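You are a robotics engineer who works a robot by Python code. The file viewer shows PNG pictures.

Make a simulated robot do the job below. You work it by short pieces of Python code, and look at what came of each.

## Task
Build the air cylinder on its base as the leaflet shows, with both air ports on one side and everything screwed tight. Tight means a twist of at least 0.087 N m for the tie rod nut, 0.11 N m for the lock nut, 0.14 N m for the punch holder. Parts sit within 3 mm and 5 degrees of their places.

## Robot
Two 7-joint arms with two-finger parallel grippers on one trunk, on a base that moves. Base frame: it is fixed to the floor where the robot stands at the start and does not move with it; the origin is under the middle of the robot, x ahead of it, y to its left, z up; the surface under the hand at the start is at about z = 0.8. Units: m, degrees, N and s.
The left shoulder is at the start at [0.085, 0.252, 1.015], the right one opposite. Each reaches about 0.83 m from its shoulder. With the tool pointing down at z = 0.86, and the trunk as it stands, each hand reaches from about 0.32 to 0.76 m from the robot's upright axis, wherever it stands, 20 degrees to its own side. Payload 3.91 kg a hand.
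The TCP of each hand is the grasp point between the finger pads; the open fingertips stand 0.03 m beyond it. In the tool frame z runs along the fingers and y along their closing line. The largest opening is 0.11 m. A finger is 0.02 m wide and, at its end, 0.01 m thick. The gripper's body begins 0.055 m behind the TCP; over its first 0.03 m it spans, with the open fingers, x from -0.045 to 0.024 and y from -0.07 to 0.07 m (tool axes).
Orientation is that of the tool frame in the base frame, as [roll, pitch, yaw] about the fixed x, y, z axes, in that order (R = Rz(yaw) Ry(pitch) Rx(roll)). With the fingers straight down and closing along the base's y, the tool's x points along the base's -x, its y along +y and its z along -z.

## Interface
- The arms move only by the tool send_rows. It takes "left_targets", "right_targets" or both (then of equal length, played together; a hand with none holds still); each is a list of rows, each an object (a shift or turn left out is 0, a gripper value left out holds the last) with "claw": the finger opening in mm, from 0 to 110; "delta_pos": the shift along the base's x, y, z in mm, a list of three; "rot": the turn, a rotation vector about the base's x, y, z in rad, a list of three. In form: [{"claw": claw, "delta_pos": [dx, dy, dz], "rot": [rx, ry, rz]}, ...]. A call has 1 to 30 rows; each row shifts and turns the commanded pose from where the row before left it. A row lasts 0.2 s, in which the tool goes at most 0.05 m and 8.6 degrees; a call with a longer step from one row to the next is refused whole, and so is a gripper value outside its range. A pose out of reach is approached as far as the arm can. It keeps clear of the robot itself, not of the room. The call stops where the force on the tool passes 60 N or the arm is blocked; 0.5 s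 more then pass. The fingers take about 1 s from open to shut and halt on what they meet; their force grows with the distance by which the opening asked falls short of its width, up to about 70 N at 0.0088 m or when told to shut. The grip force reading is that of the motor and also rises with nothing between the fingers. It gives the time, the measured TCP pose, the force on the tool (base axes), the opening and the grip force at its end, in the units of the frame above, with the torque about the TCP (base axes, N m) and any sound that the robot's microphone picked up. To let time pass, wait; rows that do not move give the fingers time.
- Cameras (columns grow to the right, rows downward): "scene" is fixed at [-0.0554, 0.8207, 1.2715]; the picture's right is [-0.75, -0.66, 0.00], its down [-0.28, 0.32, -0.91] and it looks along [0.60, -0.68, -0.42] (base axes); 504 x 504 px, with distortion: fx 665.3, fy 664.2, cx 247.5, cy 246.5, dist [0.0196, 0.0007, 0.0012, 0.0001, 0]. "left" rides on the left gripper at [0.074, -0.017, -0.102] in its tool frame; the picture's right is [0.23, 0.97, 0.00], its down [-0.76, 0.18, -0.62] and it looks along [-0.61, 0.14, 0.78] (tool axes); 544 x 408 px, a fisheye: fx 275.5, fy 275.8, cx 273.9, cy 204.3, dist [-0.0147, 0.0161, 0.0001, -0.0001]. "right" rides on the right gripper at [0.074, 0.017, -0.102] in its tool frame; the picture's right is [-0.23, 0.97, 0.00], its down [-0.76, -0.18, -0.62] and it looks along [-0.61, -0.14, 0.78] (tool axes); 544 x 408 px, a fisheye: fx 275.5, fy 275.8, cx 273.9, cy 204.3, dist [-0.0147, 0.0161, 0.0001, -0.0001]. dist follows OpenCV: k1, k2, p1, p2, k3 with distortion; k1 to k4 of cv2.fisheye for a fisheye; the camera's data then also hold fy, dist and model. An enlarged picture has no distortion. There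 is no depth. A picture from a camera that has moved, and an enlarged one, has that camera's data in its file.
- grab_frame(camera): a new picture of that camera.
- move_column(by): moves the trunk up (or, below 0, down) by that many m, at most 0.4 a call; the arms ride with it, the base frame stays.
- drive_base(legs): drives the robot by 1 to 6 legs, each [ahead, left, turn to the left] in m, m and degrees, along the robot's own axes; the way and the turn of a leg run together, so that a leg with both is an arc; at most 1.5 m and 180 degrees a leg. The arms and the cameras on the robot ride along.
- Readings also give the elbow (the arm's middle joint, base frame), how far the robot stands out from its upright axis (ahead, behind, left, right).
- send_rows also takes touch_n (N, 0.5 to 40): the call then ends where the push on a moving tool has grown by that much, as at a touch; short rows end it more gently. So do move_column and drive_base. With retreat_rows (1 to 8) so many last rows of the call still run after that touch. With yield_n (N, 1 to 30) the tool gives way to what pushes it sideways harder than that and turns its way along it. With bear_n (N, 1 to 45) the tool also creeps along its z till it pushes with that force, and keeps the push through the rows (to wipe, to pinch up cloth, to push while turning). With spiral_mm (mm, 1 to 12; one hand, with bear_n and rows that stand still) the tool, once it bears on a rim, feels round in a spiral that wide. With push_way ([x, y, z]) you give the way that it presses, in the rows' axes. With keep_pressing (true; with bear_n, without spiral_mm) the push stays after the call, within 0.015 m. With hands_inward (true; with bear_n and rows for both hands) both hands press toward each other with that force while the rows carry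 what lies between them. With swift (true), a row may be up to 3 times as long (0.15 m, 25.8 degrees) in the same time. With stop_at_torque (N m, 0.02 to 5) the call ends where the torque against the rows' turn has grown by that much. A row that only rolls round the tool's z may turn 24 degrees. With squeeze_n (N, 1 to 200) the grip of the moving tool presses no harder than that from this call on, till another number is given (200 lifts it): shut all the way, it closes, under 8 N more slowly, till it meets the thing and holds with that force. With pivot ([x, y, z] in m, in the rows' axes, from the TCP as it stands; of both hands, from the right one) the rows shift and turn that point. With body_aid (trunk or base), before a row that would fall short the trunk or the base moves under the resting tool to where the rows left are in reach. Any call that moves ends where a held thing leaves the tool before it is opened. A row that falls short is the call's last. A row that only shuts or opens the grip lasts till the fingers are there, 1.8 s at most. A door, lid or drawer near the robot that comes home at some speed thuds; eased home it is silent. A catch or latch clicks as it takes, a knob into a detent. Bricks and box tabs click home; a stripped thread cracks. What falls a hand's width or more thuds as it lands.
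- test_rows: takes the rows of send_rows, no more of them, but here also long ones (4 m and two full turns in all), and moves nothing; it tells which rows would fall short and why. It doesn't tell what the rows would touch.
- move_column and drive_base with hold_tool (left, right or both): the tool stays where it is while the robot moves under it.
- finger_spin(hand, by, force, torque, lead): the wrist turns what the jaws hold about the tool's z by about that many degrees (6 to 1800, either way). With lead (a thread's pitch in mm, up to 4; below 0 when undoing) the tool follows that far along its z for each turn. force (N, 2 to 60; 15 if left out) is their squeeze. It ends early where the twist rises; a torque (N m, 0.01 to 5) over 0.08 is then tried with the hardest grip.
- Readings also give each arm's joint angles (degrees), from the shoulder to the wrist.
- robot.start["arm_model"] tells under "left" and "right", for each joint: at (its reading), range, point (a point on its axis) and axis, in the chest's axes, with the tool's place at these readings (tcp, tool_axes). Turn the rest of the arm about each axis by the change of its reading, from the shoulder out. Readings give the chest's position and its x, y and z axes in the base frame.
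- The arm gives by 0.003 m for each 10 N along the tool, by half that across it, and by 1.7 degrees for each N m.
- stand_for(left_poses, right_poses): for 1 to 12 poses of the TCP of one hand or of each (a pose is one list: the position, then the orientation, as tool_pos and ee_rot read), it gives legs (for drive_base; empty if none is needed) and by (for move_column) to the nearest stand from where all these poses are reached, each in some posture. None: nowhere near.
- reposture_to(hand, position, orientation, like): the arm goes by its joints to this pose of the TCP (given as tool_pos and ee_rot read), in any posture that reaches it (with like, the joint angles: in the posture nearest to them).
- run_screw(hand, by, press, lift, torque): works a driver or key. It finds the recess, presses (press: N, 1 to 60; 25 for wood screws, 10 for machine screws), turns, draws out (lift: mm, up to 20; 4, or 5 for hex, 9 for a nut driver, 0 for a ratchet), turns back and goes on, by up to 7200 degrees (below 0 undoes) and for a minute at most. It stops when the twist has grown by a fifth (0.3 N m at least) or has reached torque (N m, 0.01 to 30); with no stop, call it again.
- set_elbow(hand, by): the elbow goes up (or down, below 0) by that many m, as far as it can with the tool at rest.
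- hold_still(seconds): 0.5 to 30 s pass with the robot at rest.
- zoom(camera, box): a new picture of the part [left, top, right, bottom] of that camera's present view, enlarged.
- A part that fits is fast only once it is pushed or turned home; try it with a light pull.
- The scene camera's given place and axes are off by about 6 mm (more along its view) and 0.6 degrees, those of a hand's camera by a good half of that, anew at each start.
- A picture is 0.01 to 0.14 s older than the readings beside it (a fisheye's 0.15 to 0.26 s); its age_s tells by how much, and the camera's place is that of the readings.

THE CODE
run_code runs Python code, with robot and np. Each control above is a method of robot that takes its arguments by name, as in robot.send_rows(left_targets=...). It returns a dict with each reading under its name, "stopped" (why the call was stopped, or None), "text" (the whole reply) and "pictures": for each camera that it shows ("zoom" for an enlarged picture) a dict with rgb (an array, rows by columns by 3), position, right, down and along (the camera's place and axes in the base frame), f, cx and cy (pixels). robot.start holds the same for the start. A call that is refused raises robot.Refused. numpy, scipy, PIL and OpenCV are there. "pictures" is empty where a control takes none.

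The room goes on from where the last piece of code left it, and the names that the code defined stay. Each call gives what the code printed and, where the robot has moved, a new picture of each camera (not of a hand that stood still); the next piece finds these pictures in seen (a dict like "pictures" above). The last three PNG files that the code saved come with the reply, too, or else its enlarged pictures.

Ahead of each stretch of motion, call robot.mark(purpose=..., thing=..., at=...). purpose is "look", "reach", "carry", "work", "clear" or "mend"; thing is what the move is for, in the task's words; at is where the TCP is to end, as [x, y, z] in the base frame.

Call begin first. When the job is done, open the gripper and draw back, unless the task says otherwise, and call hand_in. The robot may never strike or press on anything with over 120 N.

Request:
begin()

```text
The code runs in /workdir/runs/start0.
time: 0.0
left_tool_pos: [0.3351, 0.433, 1.1836]
left_ee_rot: [-179.9, 0.0, -179.8]
left_contact_force: [-0.3, -0.1, 0.0]
left_ft_torque: [-0.01, -0.03, -0.01]
left_opening: 0.11
left_grip_force: 0.2
left_joint angles: [45.8, 127.7, 22.6, 96.2, 135.2, -113.9, 20.5]
left_elbow: [0.0749, 0.507, 1.2294]
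right_tool_pos: [0.4331, 0.0054, 1.1795]
right_ee_rot: [-180.0, 0.0, 180.0]
right_contact_force: [-0.5, 0.6, 0.6]
right_ft_torque: [-0.04, 0.01, 0.01]
right_opening: 0.1099
right_grip_force: 0.1
right_joint angles: [162.4, 5.4, -76.9, 70.4, 122.8, -115.2, 77.0]
right_elbow: [0.3431, -0.2552, 1.2221]
trunk travel left (down, up): [-0.275, 0.239]
robot x, y, heading: [0.0018, 0.0043, 0.0]
stands out: [0.477, 0.319, 0.585, 0.327]
chest position: [0.0685, -0.0001, 1.0258]
chest axes: [[0.82, 0.0, -0.5724], [0.0, 1.0, 0.0], [0.5724, 0.0, 0.82]]
at 0 s; pictures: scene, right, left
```

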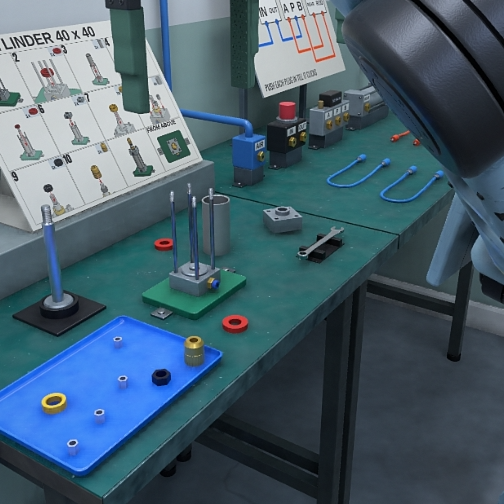

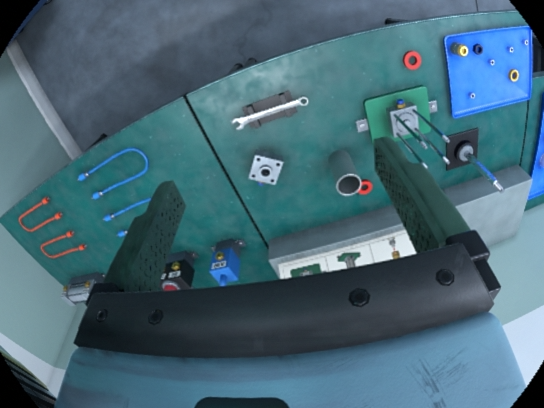

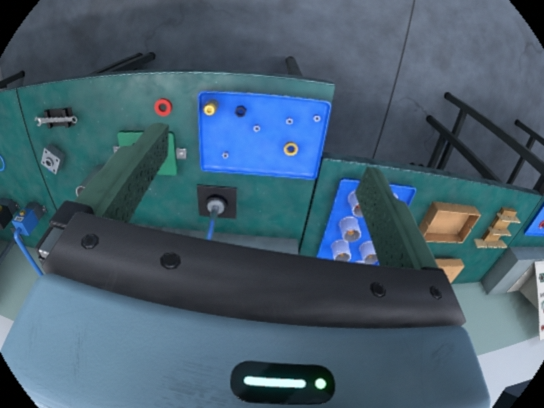

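```python
from PIL import Image
import cv2, json
def sv(r,name):
    p=r['pictures']; p=p[list(p)[0]]
    Image.fromarray(p['rgb']).save(name); return p
z=sv(robot.zoom(camera='scene',box=[0,10,220,230]),'a.png')
print(z['rgb'].shape,{k:v for k,v in z.items() if k!='rgb'})
z=sv(robot.zoom(camera='scene',box=[0,20,110,130]),'b.png')
z=sv(robot.zoom(camera='scene',box=[0,110,110,220]),'c.png')
print(robot.start.keys()); print(robot.start['arm_model'])
print({k:v for k,v in robot.start['pictures']['left'].items() if k!='rgb'})
```

```text
(504, 504, 3) {'position': array([-0.0554,  0.8207,  1.2715]), 'right': array([-0.7531, -0.658 ,  0.    ]), 'down': array([-0.2772,  0.3172, -0.907 ]), 'along': array([ 0.5967, -0.683 , -0.4212]), 'f': 1523.8, 'cx': 566.0, 'cy': 541.8, 'age_s': 0.125}
dict_keys(['stopped', 'text', 'time', 'left_tool_pos', 'left_ee_rot', 'left_contact_force', 'left_ft_torque', 'left_opening', 'left_grip_force', 'left_joint angles', 'left_elbow', 'right_tool_pos', 'right_ee_rot', 'right_contact_force', 'right_ft_torque', 'right_opening', 'right_grip_force', 'right_joint angles', 'right_elbow', 'trunk travel left (down, up)', 'robot x, y, heading', 'stands out', 'chest position', 'chest axes', 'pictures', 'arm_model'])
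{'left': {'at': [45.83, 127.72, 22.58, 96.2, 135.2, -113.86, 20.52], 'range': [[-66.0, 170.0], [-23.0, 147.0], [-147.0, 147.0], [2.0, 144.0], [-164.0, 164.0], [-115.0, 115.0], [-172.0, 172.0]], 'point': [[0.02, 0.182, 0.0], [0.02, 0.252, 0.0], [-0.0238, 0.331, 0.0426], [-0.1133, 0.5082, 0.1681], [-0.0787, 0.4997, 0.2645], [0.0195, 0.433, 0.4364], [0.051, 0.433, 0.3913]], 'axis': [[0.0, -1.0, 0.0], [0.6968, 0.0, 0.7173], [0.4388, -0.791, -0.4263], [0.7914, 0.5649, -0.2335], [-0.4705, 0.319, -0.8227], [-0.2865, -0.9371, -0.1995], [-0.573, 0.0007, 0.8196]], 'slides': [False, False, False, False, False, False, False], 'tcp': [0.1284, 0.4329, 0.2807], 'tool_axes': [[-0.8196, -0.0015, -0.573], [-0.0008, 1.0, -0.0014], [0.573, -0.0007, -0.8196]]}, 'right': {'at': [162.37, 5.4, -76.92, 70.42, 122.82, -115.16, 76.97], 'range': [[-66.0, 170.0], [-23.0, 147.0], [-147.0, 147.0], [2.0, 144.0], [-164.0, 164.0], [-115.0, 115.0], [-172.0, 172.0]], 'point': [[0.02, -0.182, 0.0], [0.02, -0.252, 0.0], [0.0501, -0.2614, 0.0947], [0.1147, -0.2542, 0.3204], [0.1177, -0.1799, 0.3914], [0.1018, 0.0043, 0.4885], [0.1333, 0.0043, 0.4434]], 'axis': [[0.0, -1.0, 0.0], [0.953, 0.0, -0.3029], [0.3016, -0.0941, 0.9488], [-0.9347, -0.2254, 0.2748], [-0.076, 0.8821, 0.465], [0.7983, -0.2256, 0.5584], [0.5731, -0.0007, -0.8195]], 'slides': [False, False, False, False, False, False, False], 'tcp': [0.2107, 0.0042, 0.3328], 'tool_axes': [[-0.8195, 0.0001, -0.5731], [0.0005, 1.0, -0.0005], [0.5731, -0.0007, -0.8195]]}}
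{'position': array([0.2602, 0.4148, 1.2846]), 'right': array([-2.295e-01,  9.733e-01, -6.000e-04]), 'down': array([0.7607, 0.1798, 0.6237]), 'along': array([ 0.6072,  0.1426, -0.7817]), 'f': 275.5, 'cx': 273.9, 'cy': 204.3, 'fy': 275.8, 'dist': array([-0.0147,  0.0161,  0.0001, -0.0001]), 'model': 'fisheye', 'age_s': 0.223}
at 0 s; pictures: a.png, b.png, c.png
```

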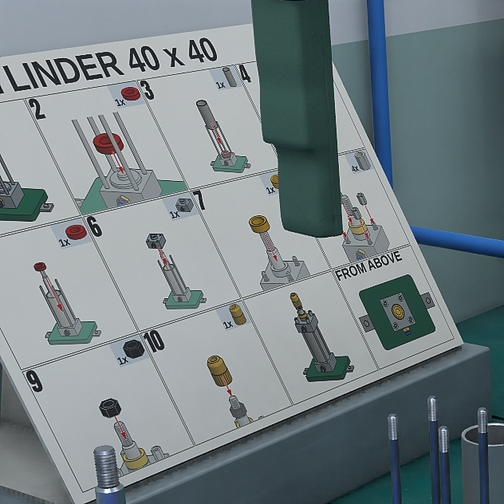

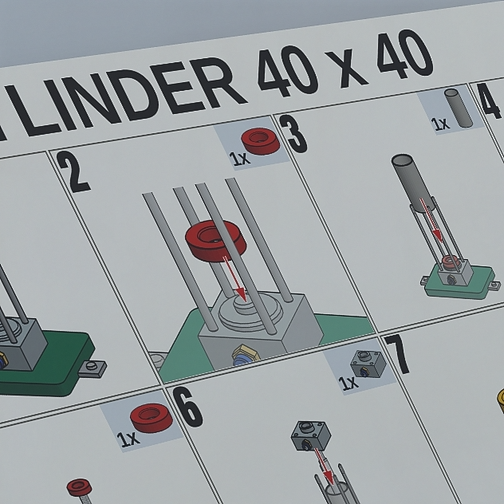

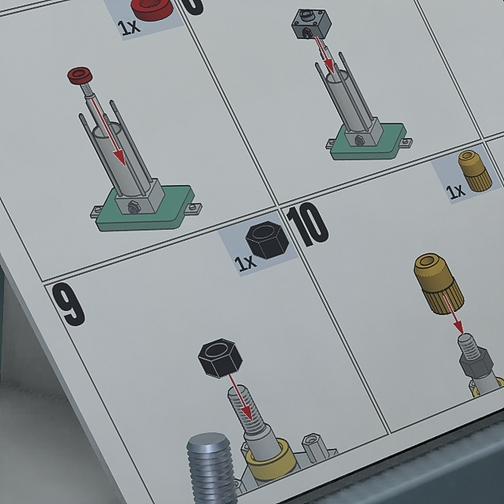

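```python
z=sv(robot.zoom(camera='scene',box=[80,60,170,150]),'a.png')
z=sv(robot.zoom(camera='scene',box=[115,95,205,185]),'b.png')
z=sv(robot.zoom(camera='scene',box=[130,175,270,335]),'c.png')
```

```text
at 0 s; pictures: a.png, b.png, c.png
```

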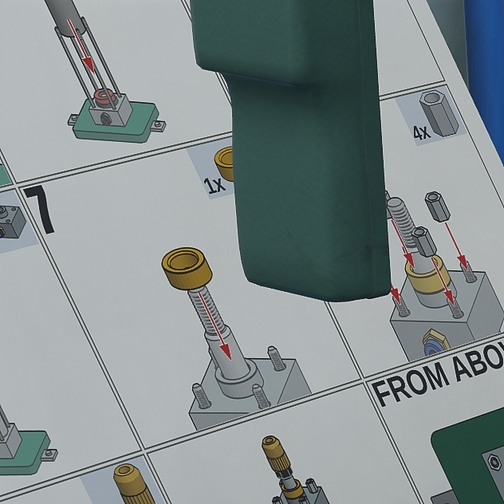

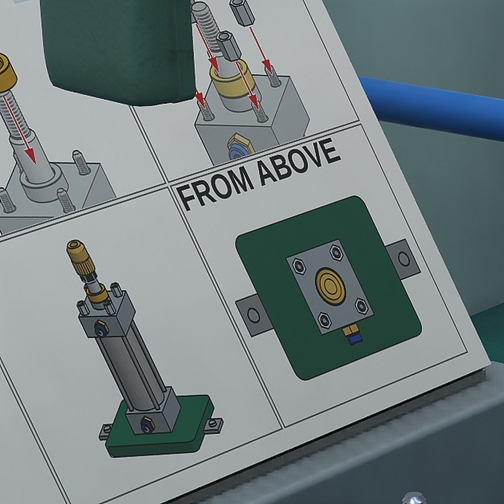

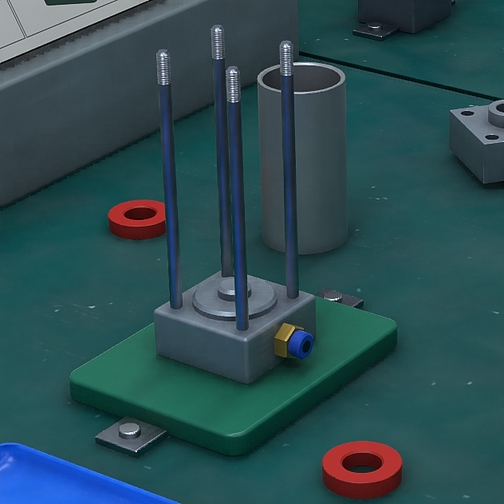

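```python
z=sv(robot.zoom(camera='scene',box=[30,310,220,470]),'a.png')
z=sv(robot.zoom(camera='scene',box=[0,195,140,335]),'b.png')
z=sv(robot.zoom(camera='scene',box=[255,185,355,275]),'c.png')
```

```text
at 0 s; pictures: a.png, b.png, c.png
```

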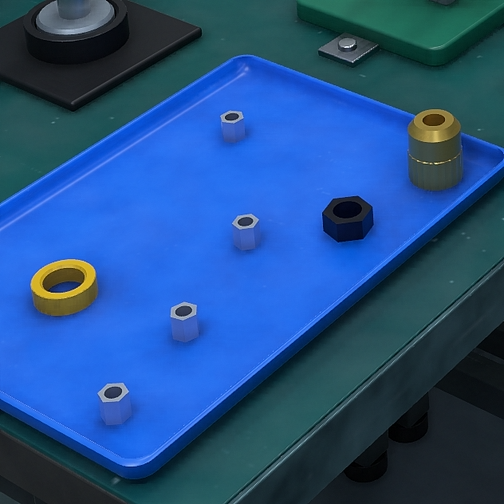

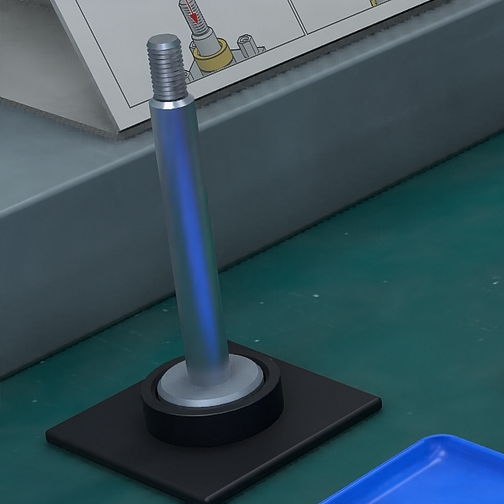

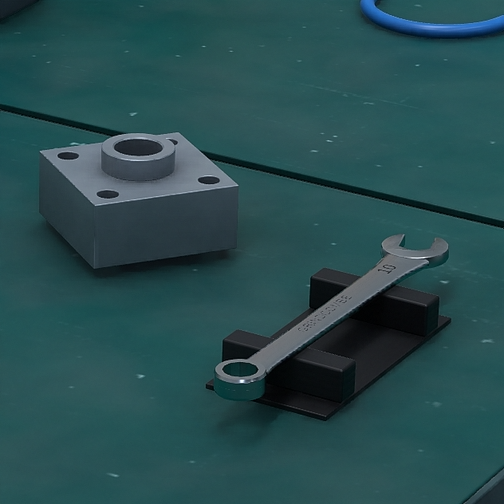

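```python
z=sv(robot.zoom(camera='right',box=[320,70,460,210]),'a.png')
z=sv(robot.zoom(camera='right',box=[220,85,320,195]),'b.png')
z=sv(robot.zoom(camera='left',box=[180,80,340,240]),'c.png')
```

```text
at 0 s; pictures: a.png, b.png, c.png
```

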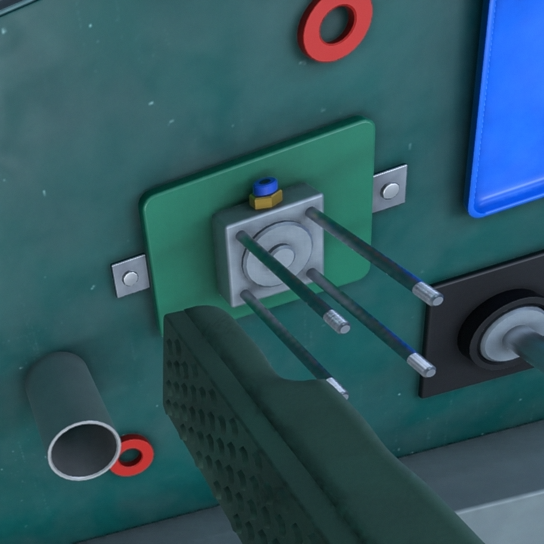

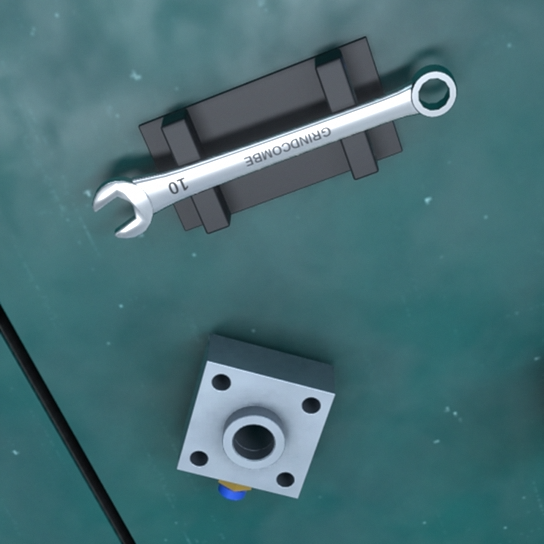

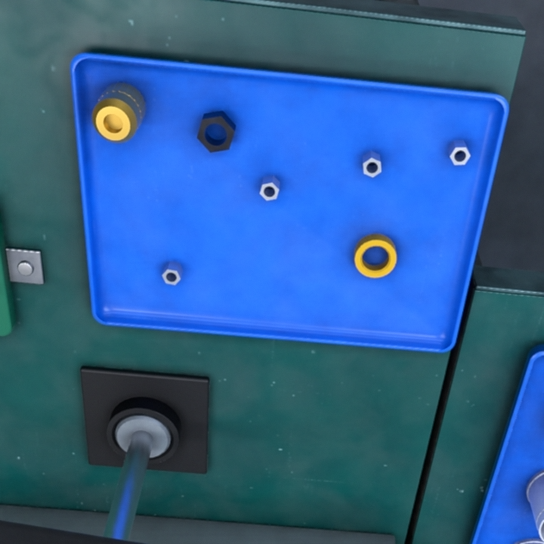

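```python
import time, pickle
from scipy.spatial.transform import Rotation as Rot
from scipy.optimize import least_squares
np.set_printoptions(precision=4,suppress=True,linewidth=150)
ST=dict(robot.start)
def upd(r):
    for k,v in r.items():
        if k not in('pictures','text'): ST[k]=v
    return r
def pose(h):
    return np.array(ST[h+'_tool_pos'],float), Rot.from_euler('xyz',ST[h+'_ee_rot'],degrees=True).as_matrix()
def camR(p): return np.array([p['right'],p['down'],p['along']],float).T
def ray(p,u,v):
    x=(u-p['cx'])/p['f']; y=(v-p['cy'])/p.get('fy',p['f'])
    if 'dist' in p:
        K=np.array([[p['f'],0,p['cx']],[0,p['fy'],p['cy']],[0,0,1]])
        if p.get('model')=='fisheye': x,y=cv2.fisheye.undistortPoints(np.array([[[u,v]]],float),K,np.array(p['dist'],float))[0,0]
        else: x,y=cv2.undistortPoints(np.array([[[u,v]]],float),K,np.array(p['dist'],float))[0,0]
    d=camR(p)@np.array([x,y,1]); return np.array(p['position'],float),d/np.linalg.norm(d)
def proj(p,X):
    X=np.atleast_2d(np.array(X,float)); c=(X-p['position'])@np.linalg.inv(camR(p)).T
    if 'dist' in p:
        K=np.array([[p['f'],0,p['cx']],[0,p['fy'],p['cy']],[0,0,1]])
        if p.get('model')=='fisheye': o=cv2.fisheye.projectPoints(c[None],np.zeros(3),np.zeros(3),K,np.array(p['dist'],float))[0][0]
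        else: o=cv2.projectPoints(c,np.zeros(3),np.zeros(3),K,np.array(p['dist'],float))[0][:,0]
    else: o=np.c_[p['cx']+p['f']*c[:,0]/c[:,2],p['cy']+p['f']*c[:,1]/c[:,2]]
    return o[0] if len(o)==1 else o
def onz(p,u,v,z):
    o,d=ray(p,u,v); return o+d*(z-o[2])/d[2]
def tri(obs):
    A=np.zeros((3,3));b=np.zeros(3);rs=[ray(*o) for o in obs]
    for o,d in rs:
        M=np.eye(3)-np.outer(d,d);A+=M;b+=M@o
    X=np.linalg.solve(A,b)
    return X,[round(1000*np.linalg.norm(np.cross(X-o,d)),2) for o,d in rs]
Z={}
def zm(cam,box,name):
    r=robot.zoom(camera=cam,box=[int(round(b)) for b in box]); p=r['pictures']; p=dict(p[list(p)[0]])
    p['cam']=cam
    if cam!='scene': p['tool']=pose(cam)
    Z[name]=p; Image.fromarray(p['rgb']).save(name+'.png'); return p
t=time.time()
p=zm('scene',[150,175,240,265],'s_rods')
p=zm('scene',[135,240,255,335],'s_base')
p=zm('right',[370,90,460,180],'r_base'); print({k:v for k,v in p.items() if k!='rgb'})
print(time.time()-t)
r=robot.zoom(camera='right',box=[370,90,460,180]); print(r['text'], r.keys())
```

```text
{'position': array([0.3564, 0.0207, 1.2801]), 'right': array([ 0.2268,  0.9739, -0.0011]), 'down': array([ 0.7605, -0.1763,  0.6249]), 'along': array([ 0.6085, -0.1425, -0.7807]), 'f': 1082.1, 'cx': -395.6, 'cy': 609.9, 'age_s': 0.188, 'cam': 'right', 'tool': (array([0.4331, 0.0054, 1.1795]), array([[-1.,  0., -0.],
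       [ 0.,  1., -0.],
       [ 0., -0., -1.]]))}
3.4172585010528564
3.93 times; it has an f, cx and cy of its own dict_keys(['stopped', 'text', '3.93 times; it has an f, cx and cy of its own', 'pictures'])
at 0 s; pictures: s_rods.png, s_base.png, r_base.png
```

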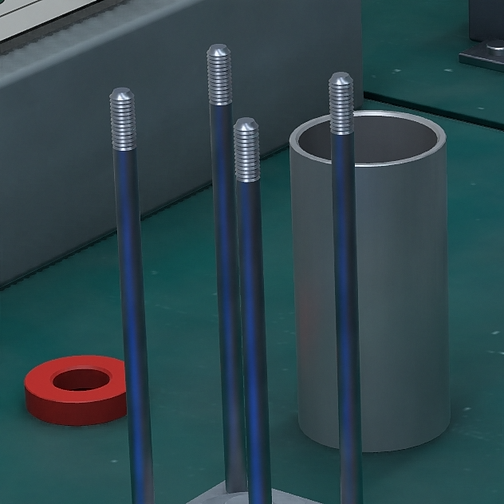

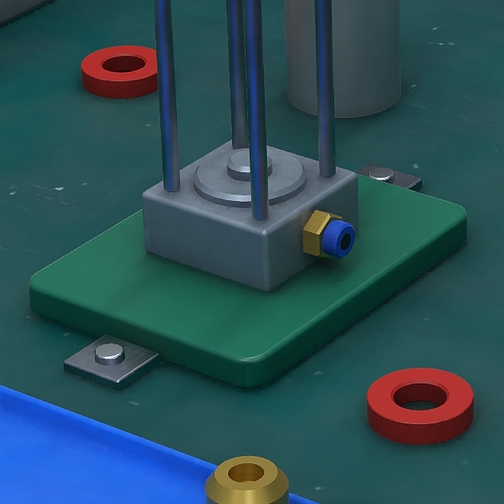

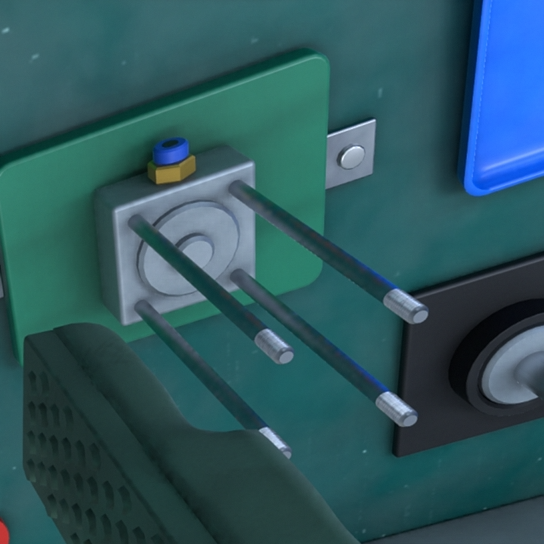

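```python
S=Z['s_rods'];Rb=Z['r_base'];Sb=Z['s_base']
for n,a,b in [('tip -x+y',(246,121),(418,316)),('tip -x-y',(341,75),(285,356)),('tip +x+y',(121,91),(408,419))]:
    print(n,tri([(S,*a),(Rb,*b)]))
print('screw',tri([(Sb,109,350),(Rb,352,157)]))
print('boss',tri([(Sb,249,160),(Rb,196,251)]))
zm('left',[140,85,230,175],'l_a')
zm('right',[395,25,485,115],'r_a')
zm('scene',[100,305,250,395],'s_a');print(Z['s_a']['rgb'].shape)
```

```text
tip -x+y (array([0.5505, 0.2371, 0.9566]), [np.float64(0.58), np.float64(0.58)])
tip -x-y (array([0.5557, 0.1987, 0.9565]), [np.float64(0.41), np.float64(0.41)])
tip +x+y (array([0.5889, 0.2422, 0.9565]), [np.float64(0.69), np.float64(0.69)])
screw (array([0.5611, 0.2976, 0.8018]), [np.float64(0.2), np.float64(0.2)])
boss (array([0.5708, 0.2208, 0.8395]), [np.float64(0.33), np.float64(0.33)])
(504, 504, 3)
at 0 s; pictures: l_a.png, r_a.png, s_a.png
```

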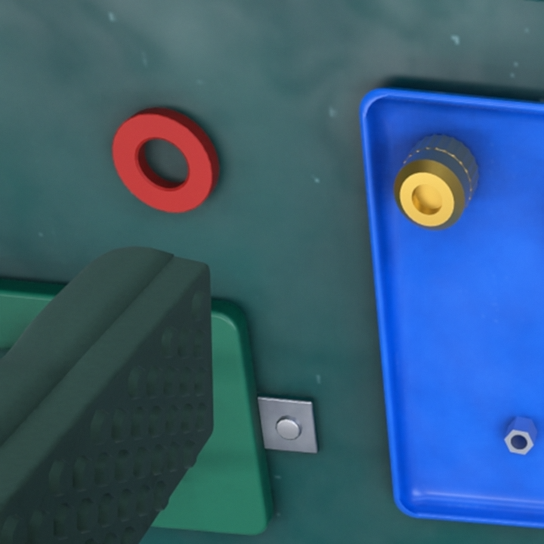

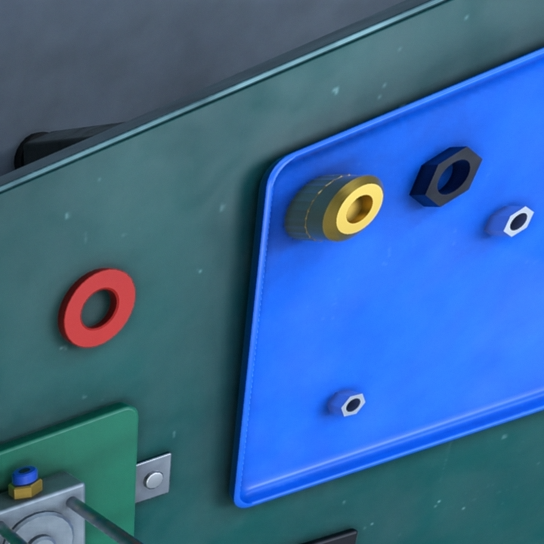

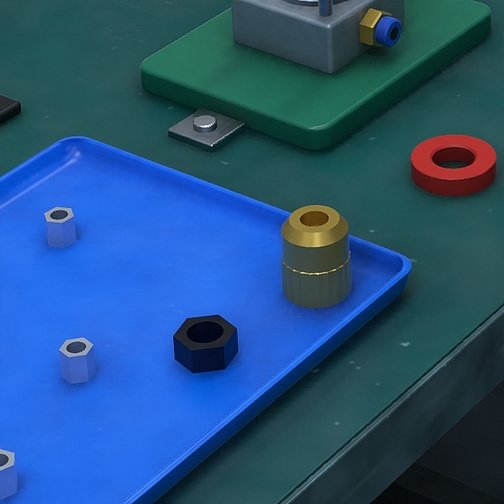

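```python
zm('left',[20,95,110,185],'l_b')
zm('right',[315,135,385,205],'r_tube')
zm('right',[235,140,295,200],'r_cover');
```

```text
at 0 s; pictures: l_b.png, r_tube.png, r_cover.png
```

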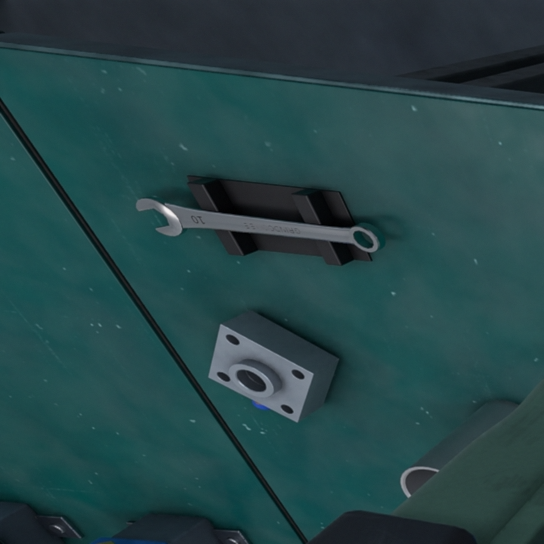

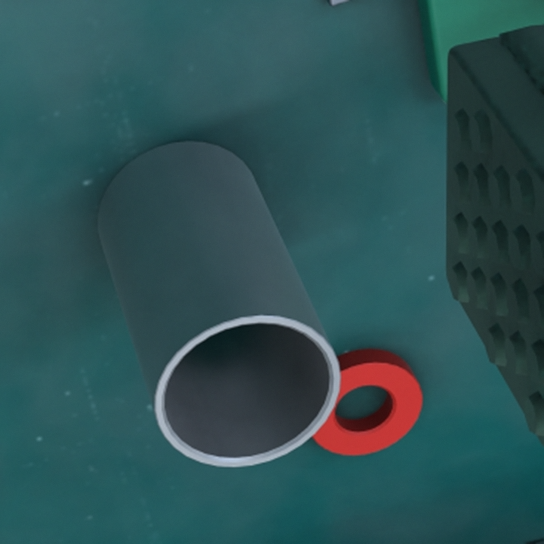

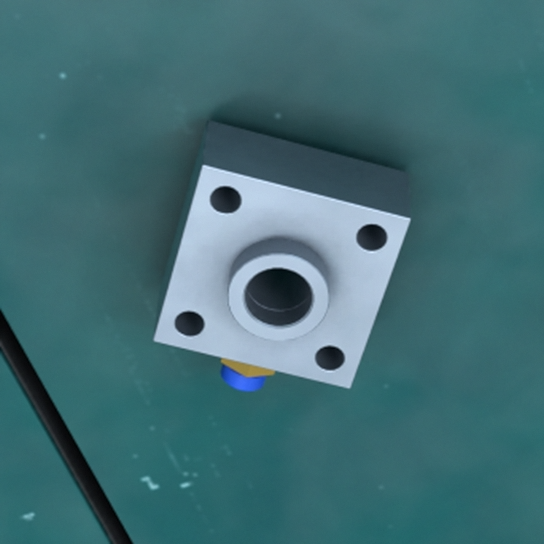

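```python
zm('left',[180,175,250,245],'l_pis')
zm('right',[435,120,515,200],'r_pis')
zm('scene',[0,195,140,335],'s_pis');
```

```text
at 0 s; pictures: l_pis.png, r_pis.png, s_pis.png
```

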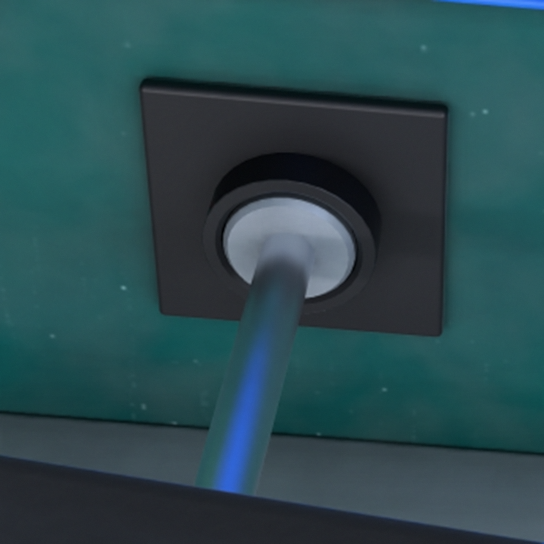

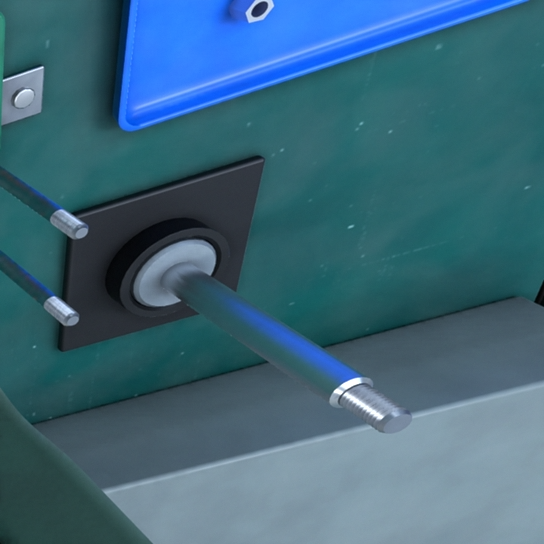

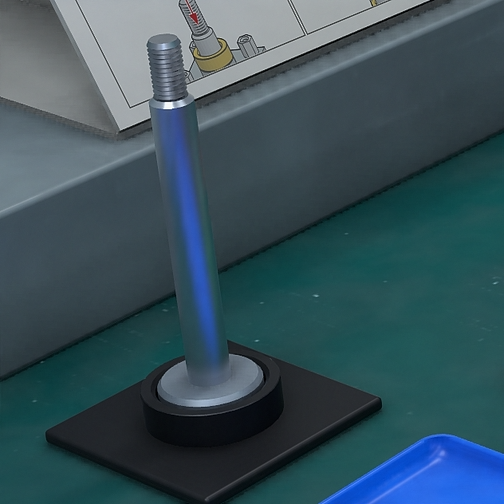

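```python
zm('scene',[30,355,140,465],'s_tray')
zm('left',[235,85,330,180],'l_tray')
zm('scene',[250,180,350,280],'s_cover');
```

```text
at 0 s; pictures: s_tray.png, l_tray.png, s_cover.png
```

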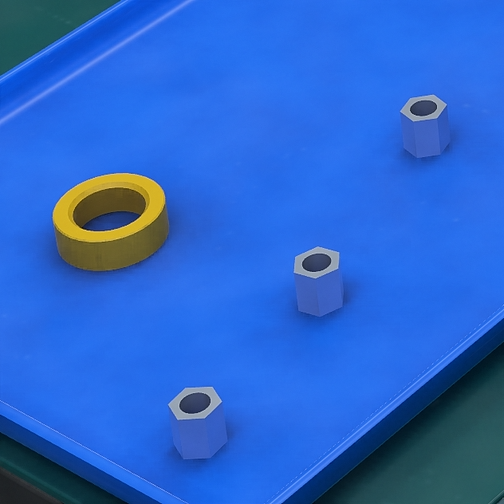

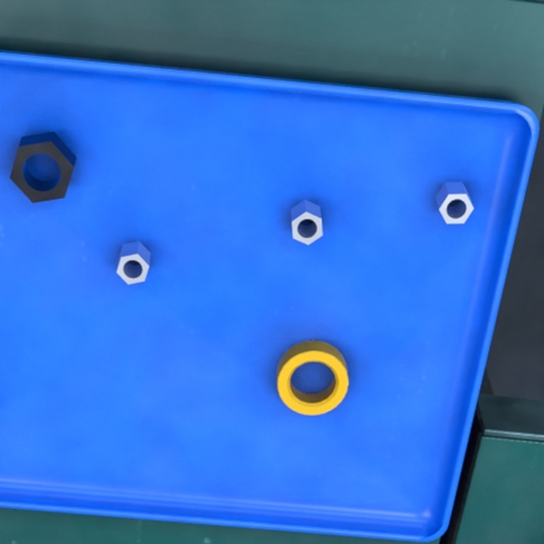

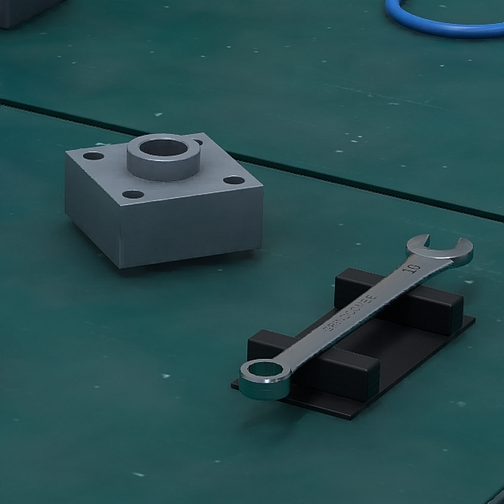

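```python
zm('right',[470,25,540,95],'r_tray')
zm('scene',[135,315,219,399],'s_punch')
zm('right',[225,75,315,165],'r_span');
```

```text
at 0 s; pictures: r_tray.png, s_punch.png, r_span.png
```

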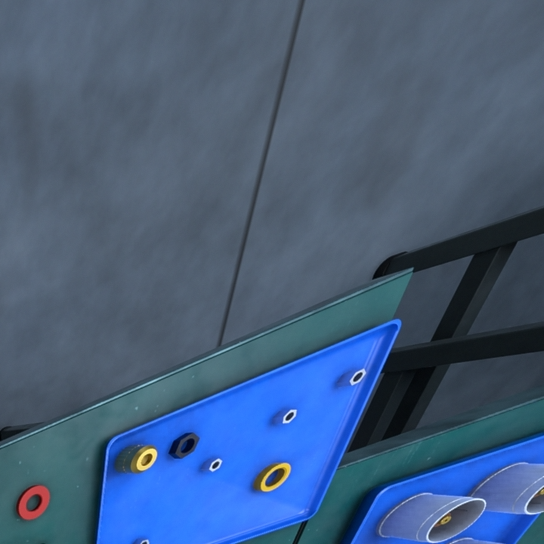

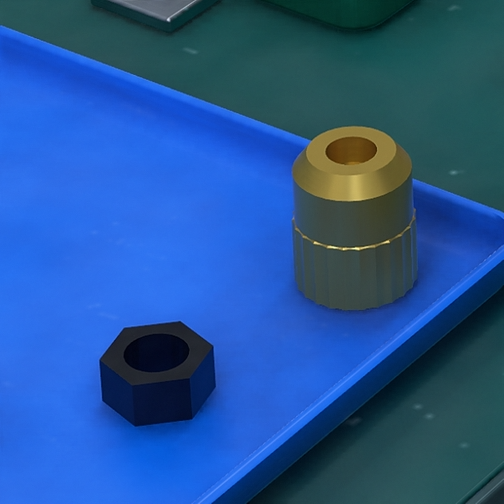

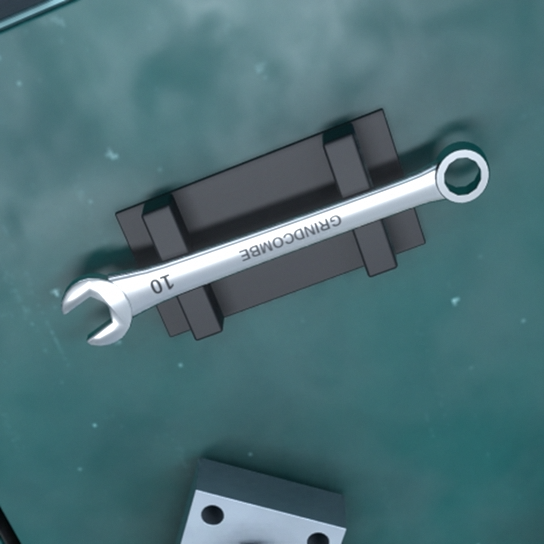

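```python
CAL={c:np.zeros(6) for c in('scene','left','right')}
def cor(p,cal=None):
    c=(cal or CAL)[p['cam']]; q=dict(p); R=camR(p)
    U,_,Vt=np.linalg.svd(R);R=U@Vt
    q['position']=p['position']+R@c[:3]; R2=R@Rot.from_rotvec(c[3:]).as_matrix()
    q['right'],q['down'],q['along']=R2.T; return q
def C(n): return cor(Z[n])
OBS=[]
def ob(pt,*l):
    for im,u,v in l: OBS.append((pt,im,u,v))
ob('tipA',('s_rods',246,121),('r_base',418,316),('r_pis',81,232))
ob('tipB',('s_rods',341,75),('r_base',285,356))
ob('tipC',('s_rods',121,91),('r_base',408,419),('r_pis',72,320))
ob('screwL',('s_base',109,350),('r_base',352,157),('l_a',288,429),('r_a',154,480),('s_a',205,121))
ob('boss',('s_base',249,160),('r_base',196,251))
ob('red1',('s_base',420,394.5),('l_a',163.5,162.5),('r_a',99.5,308),('s_a',453.5,156))
ob('red2',('s_rods',80,380),('r_tube',364,408.5))
ob('tube',('s_rods',367.5,138),('r_tube',248,391))
ob('punch',('s_punch',351,150),('l_a',426.5,199),('r_a',360,208.5))
ob('lock',('s_punch',156.5,352.5),('l_tray',42.5,172),('r_a',454,176.5))
ob('n1',('s_a',59,214),('l_a',519,441.5),('r_a',353,404.5))
ob('n2',('s_tray',423.5,108),('l_tray',133,269),('r_a',518,221))
ob('n3',('s_tray',316.5,262.5),('l_tray',307,228),('r_tray',290,416))
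ob('n4',('s_tray',195,403),('l_tray',456.5,209),('r_tray',358.5,377))
ob('gland',('s_tray',109.5,207),('l_tray',312.5,382.5),('r_tray',275,477))
ob('ptop',('s_pis',163,40),('r_pis',397,423))
ob('ch1',('s_cover',93,156),('r_cover',330,357.5),('l_b',287,409))
ob('ch2',('s_cover',132.5,194),('r_cover',371.5,237),('l_b',298,374))
ob('ch3',('s_cover',234,180),('r_cover',225.5,199.5),('l_b',232.5,340))
ob('ch4',('r_cover',189.5,323),('l_b',223,377))
ob('cboss',('s_cover',163,147.5),('r_cover',278.5,296.5),('l_b',251,381))
ob('spring',('s_cover',264.5,370),('r_span',463,176),('l_b',364,239))
ZG={'tipA':'tip','tipB':'tip','tipC':'tip','tipD':'tip','red1':'red','red2':'red','n1':'n','n2':'n','n3':'n','n4':'n','ch1':'ch','ch2':'ch','ch3':'ch','ch4':'ch'}
PRI=[] # (pt,axis,value,sigma)
P={}
def BA(verbose=True):
    names=sorted({o[0] for o in OBS})
    for n in names:
        if n not in P: P[n]=tri([(C(im),u,v) for pt,im,u,v in OBS if pt==n])[0]
    cams=list(CAL)
    views=sorted({(Z[im]['cam'],tuple(Z[im]['position'])) for _,im,_,_ in OBS if Z[im]['cam']!='scene'})
    x0=np.r_[np.concatenate([CAL[c] for c in cams]),np.concatenate([P[n] for n in names]),np.zeros(6*len(views))]
    def un(x): return {c:x[6*i:6*i+6] for i,c in enumerate(cams)},{n:x[18+3*i:21+3*i] for i,n in enumerate(names)},x[18+3*len(names):].reshape(-1,6)
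    ims={o[1] for o in OBS}
    def f(x,det=False):
        cal,pp,vv=un(x); cc={}
        for im in ims:
            p=Z[im]; c=cal[p['cam']]
            if p['cam']!='scene': c=c+vv[views.index((p['cam'],tuple(p['position'])))]
            cc[im]=cor(p,{p['cam']:c})
        r=[proj(cc[im],pp[pt])-[u,v] for pt,im,u,v in OBS]
        if det: return r
        r=[a/1.0 for a in r]
        for c in cams:
            s=1 if c=='scene' else .55
            r+= [cal[c][:3]/(s*np.array([.004,.004,.007])),cal[c][3:]/(s*np.radians(.4))]
        r+=[(vv[:,:3]/.0003).ravel(),(vv[:,3:]/np.radians(.05)).ravel()]
        for g in set(ZG.values()):
            zz=np.array([pp[n][2] for n in names if ZG.get(n)==g])
            if len(zz): r.append((zz-zz.mean())/.0001)
        for pt,ax,val,sg in PRI: r.append([(np.dot(pp[pt],ax)-val)/sg])
        return np.concatenate(r)
    s=least_squares(f,x0,x_scale=1e-3)
    cal,pp,vv=un(s.x); CAL.update(cal); P.update(pp)
    cov=np.sqrt(np.diag(np.linalg.inv(s.jac.T@s.jac)))
    if verbose:
        for c in cams: print(c,cal[c][:3]*1000,np.degrees(cal[c][3:]))
        for i,n in enumerate(names): print(n,pp[n],(cov[18+3*i:21+3*i]*1000).round(1))
        d=f(s.x,True); print('rms',np.sqrt(np.mean(np.square(d))),[(o[:2],e.round(1)) for o,e in zip(OBS,d) if abs(e).max()>1.5])
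BA()
def width(im,a,b,z): return 1000*np.linalg.norm(onz(C(im),*a,z)-onz(C(im),*b,z))
def hgt(im,u,v,X):
    o,d=ray(C(im),u,v); t=np.dot(X[:2]-o[:2],d[:2])/np.dot(d[:2],d[:2]); return (o+t*d)
print('red OD',width('s_base',(367,395),(473,395),P['red1'][2]),'ID',width('s_base',(392,395),(448,395),P['red1'][2]))
print('red2 OD',2*width('s_rods',(24,380),(80,380),P['red2'][2]),'ID',width('s_rods',(51,380),(109,380),P['red2'][2]))
e=onz(C('s_base'),420,421,P['red1'][2]);print('red bottom',hgt('s_base',420,444,e))
print('tube OD',width('s_rods',(289,138),(446,138),P['tube'][2]),width('s_rods',(298,138),(437,138),P['tube'][2]))
e=onz(C('s_rods'),368,166,P['tube'][2]);print('tube bottom',hgt('s_rods',376,452,e))
print('boss',width('s_base',(227,161),(272,161),P['boss'][2]))
print('rod',width('s_rods',(111,130),(135,130),P['tipC'][2]-.008))
print('gland',width('s_tray',(53,210),(166,205),P['gland'][2]),width('s_tray',(73,210),(147,207),P['gland'][2]))
e=onz(C('s_tray'),110,241,P['gland'][2]);print('gland bottom',hgt('s_tray',113,270,e))
print('punch',width('s_punch',(293,180),(412,175),P['punch'][2]-.005),width('s_punch',(293,225),(417,220),P['punch'][2]-.016))
print('lock AC',width('s_punch',(99,360),(214,346),P['lock'][2]))
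print('nut AC',width('s_tray',(168,404),(222,402),P['n4'][2]))
print('prod',width('s_pis',(146,42),(181,40),P['ptop'][2]),hgt('s_pis',171,101,P['ptop']),width('s_pis',(149,106),(196,102),P['ptop'][2]-.024))
print('piston top',hgt('s_pis',209,379,P['ptop']),width('s_pis',(157,386),(264,380),.82))
for c in [(204,166),(410,218),(351,388),(154,341)]: print(onz(C('r_cover'),*c,P['ch1'][2]))
e=onz(C('s_cover'),119,205,P['ch1'][2]);print('cover bottom',hgt('s_cover',119,268,e))
```

```text
scene [ 4.3023 -2.1181  3.6401] [0.1404 0.128  0.236 ]
left [1.9019 3.152  0.6581] [-0.3342 -0.0428 -0.2686]
right [-1.4521 -2.3333  3.0197] [-0.0552 -0.132   0.0333]
boss [0.5674 0.2146 0.8437] [2.9 1.9 3.5]
cboss [ 0.6225 -0.0606  0.8348] [3.5 2.8 3.8]
ch1 [ 0.6487 -0.0533  0.827 ] [3.6 2.8 3.8]
ch2 [ 0.6153 -0.0345  0.827 ] [3.4 2.7 3.8]
ch3 [ 0.5965 -0.0679  0.827 ] [3.3 2.8 3.8]
ch4 [ 0.6298 -0.0867  0.827 ] [3.5 3.  3.8]
gland [0.496  0.5051 0.8114] [2.7 2.4 3.7]
lock [0.4419 0.3963 0.8124] [2.5 2.  3.7]
n1 [0.5373 0.3829 0.8137] [2.9 2.1 3.7]
n2 [0.4674 0.4322 0.8137] [2.6 2.1 3.7]
n3 [0.4391 0.4872 0.8137] [2.5 2.3 3.7]
n4 [0.4208 0.5343 0.8137] [2.5 2.5 3.7]
ptop [0.6684 0.3794 0.9596] [3.3 2.1 3. ]
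punch [0.4411 0.3427 0.833 ] [2.4 1.9 3.5]
red1 [0.4607 0.2463 0.8067] [2.5 1.8 3.7]
red2 [0.7223 0.1338 0.8066] [3.9 2.2 3.7]
screwL [0.5585 0.2906 0.8055] [2.9 1.9 3.7]
spring [0.5058 0.0353 0.818 ] [2.8 2.3 3.7]
tipA [0.5468 0.2304 0.9599] [2.7 1.8 2.9]
tipB [0.5517 0.1925 0.9599] [2.8 1.8 2.9]
tipC [0.5848 0.2354 0.9598] [2.9 1.8 2.9]
tube [0.6458 0.0857 0.8894] [3.4 2.2 3.3]
rms 0.348732716096915 []
red OD 33.82992527021896 ID 17.872413219368845
red2 OD 33.884896483348705 ID 17.545765568739753
red bottom [0.4505 0.258  0.7982]
tube OD 45.49423852893844 40.27833833359125
tube bottom [0.6302 0.1016 0.7993]
boss 15.485546928352829
rod 5.857612270663844
gland 26.726262352861482 17.51487357552617
gland bottom [0.4852 0.5128 0.8029]
punch 23.881212898159212 25.038811055230898
lock AC 22.27550640138378
nut AC 11.682093918535484
prod 12.195838479798196 [0.6684 0.3795 0.9357] 16.470592992380396
piston top [0.6686 0.3797 0.8201] 40.06860816369444
[ 0.5862 -0.0705  0.827 ]
[ 0.6123 -0.0238  0.827 ]
[ 0.6596 -0.05    0.827 ]
[ 0.6332 -0.0973  0.827 ]
cover bottom [ 0.6123 -0.0239  0.8032]
at 0 s; pictures: none, as the robot has not moved
```

```python
R0=np.diag([-1.,1,-1])
def Rd(psi,tilt=0): return Rot.from_euler('z',psi,degrees=True).as_matrix()@Rot.from_euler('y',tilt,degrees=True).as_matrix()@R0
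def eul(R): return list(Rot.from_matrix(R).as_euler('xyz',degrees=True))
def ps(x,y,z,psi): return [x,y,z]+eul(Rd(psi))
L=[ps(.461,.246,.834,7),ps(.567,.215,.91,7),ps(.646,.086,.885,7),ps(.567,.215,1.06,7),ps(.668,.379,.93,7),ps(.567,.215,1.11,7),ps(.722,.134,.833,7),ps(.622,-.06,.84,-29),ps(.421,.534,.835,0),ps(.441,.343,.84,0)]
print(robot.stand_for(left_poses=L)['text'])
p0,Rc=pose('left')
for q in L+[ps(.622,-.06,.84,151),ps(.567,.215,1.05,-172.6)]:
    R=Rot.from_euler('xyz',q[3:],degrees=True).as_matrix()
    r=robot.test_rows(left_targets=[dict(delta_pos=list((np.array(q[:3])-p0)*1000),rot=list(Rot.from_matrix(R@Rc.T).as_rotvec()))])
    print(np.round(q,3),r['text'])
pl=dict(robot.start['pictures']['left'])
for u,v in [(60,5),(100,2),(150,2),(200,2),(20,40)]: print(onz(pl,u,v,0.25))
pr=dict(robot.start['pictures']['right'])
print(onz(pr,245,62,0),onz(pr,390,20,0),onz(pr,245,72,.8),onz(pr,420,20,.8))
```

```text
legs: [[0.075, -0.075, 0.0], [0.0, 0.0, -15.0]]
by: 0.0
[   0.461    0.246    0.834  180.       0.    -173.   ] every row is in reach
[   0.567    0.215    0.91   180.       0.    -173.   ] every row is in reach
[   0.646    0.086    0.885  180.       0.    -173.   ] left hand would fall short: row 1 (row 1: joint 2 at its end (1 is at the shoulder); short by 0.145 m and 2.0 degrees; another posture of the arm reaches the last pose; with body_aid the robot looks for a place from which the rows are in reach)
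[   0.567    0.215    1.06   180.       0.    -173.   ] every row is in reach
[   0.668    0.379    0.93   180.       0.    -173.   ] every row is in reach
[   0.567    0.215    1.11   180.       0.    -173.   ] left hand would fall short: row 1 (row 1: joint 2, 6 at its end (1 is at the shoulder); short by 0.024 m and 1.0 degrees; another posture of the arm reaches the last pose; with body_aid the robot looks for a place from which the rows are in reach)
[   0.722    0.134    0.833  180.       0.    -173.   ] left hand would fall short: row 1 (row 1: joint 2 at its end (1 is at the shoulder); short by 0.17 m and 2.0 degrees; the last pose is in reach with the trunk moved by -0.05 m; with body_aid the robot looks for a place from which the rows are in reach)
[  0.622  -0.06    0.84  180.      0.    151.   ] left hand would fall short: row 1 (row 1: joint 2 at its end (1 is at the shoulder); short by 0.271 m and 11.0 degrees; another posture of the arm reaches the last pose; with body_aid the robot looks for a place from which the rows are in reach)
[  0.421   0.534   0.835 180.      0.    180.   ] every row is in reach
[  0.441   0.343   0.84  180.      0.    180.   ] every row is in reach
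[  0.622  -0.06    0.84  180.      0.    -29.   ] left hand would fall short: row 1 (row 1: joint 2 at its end (1 is at the shoulder); short by 0.272 m and 62.0 degrees; another posture of the arm reaches the last pose; with body_aid the robot looks for a place from which the rows are in reach)
[  0.567   0.215   1.05  180.      0.      7.4  ] every row is in reach
[ 0.2513 -0.4867  0.25  ]
[ 0.2516 -0.2737  0.25  ]
[ 0.2533 -0.05    0.25  ]
[0.2407 0.1431 0.25  ]
[ 0.3927 -0.7541  0.25  ]
[ 0.5223 -0.1536  0.    ] [0.4331 0.541  0.    ] [ 0.4361 -0.0494  0.8   ] [0.387  0.2751 0.8   ]
at 0 s; pictures: scene
```

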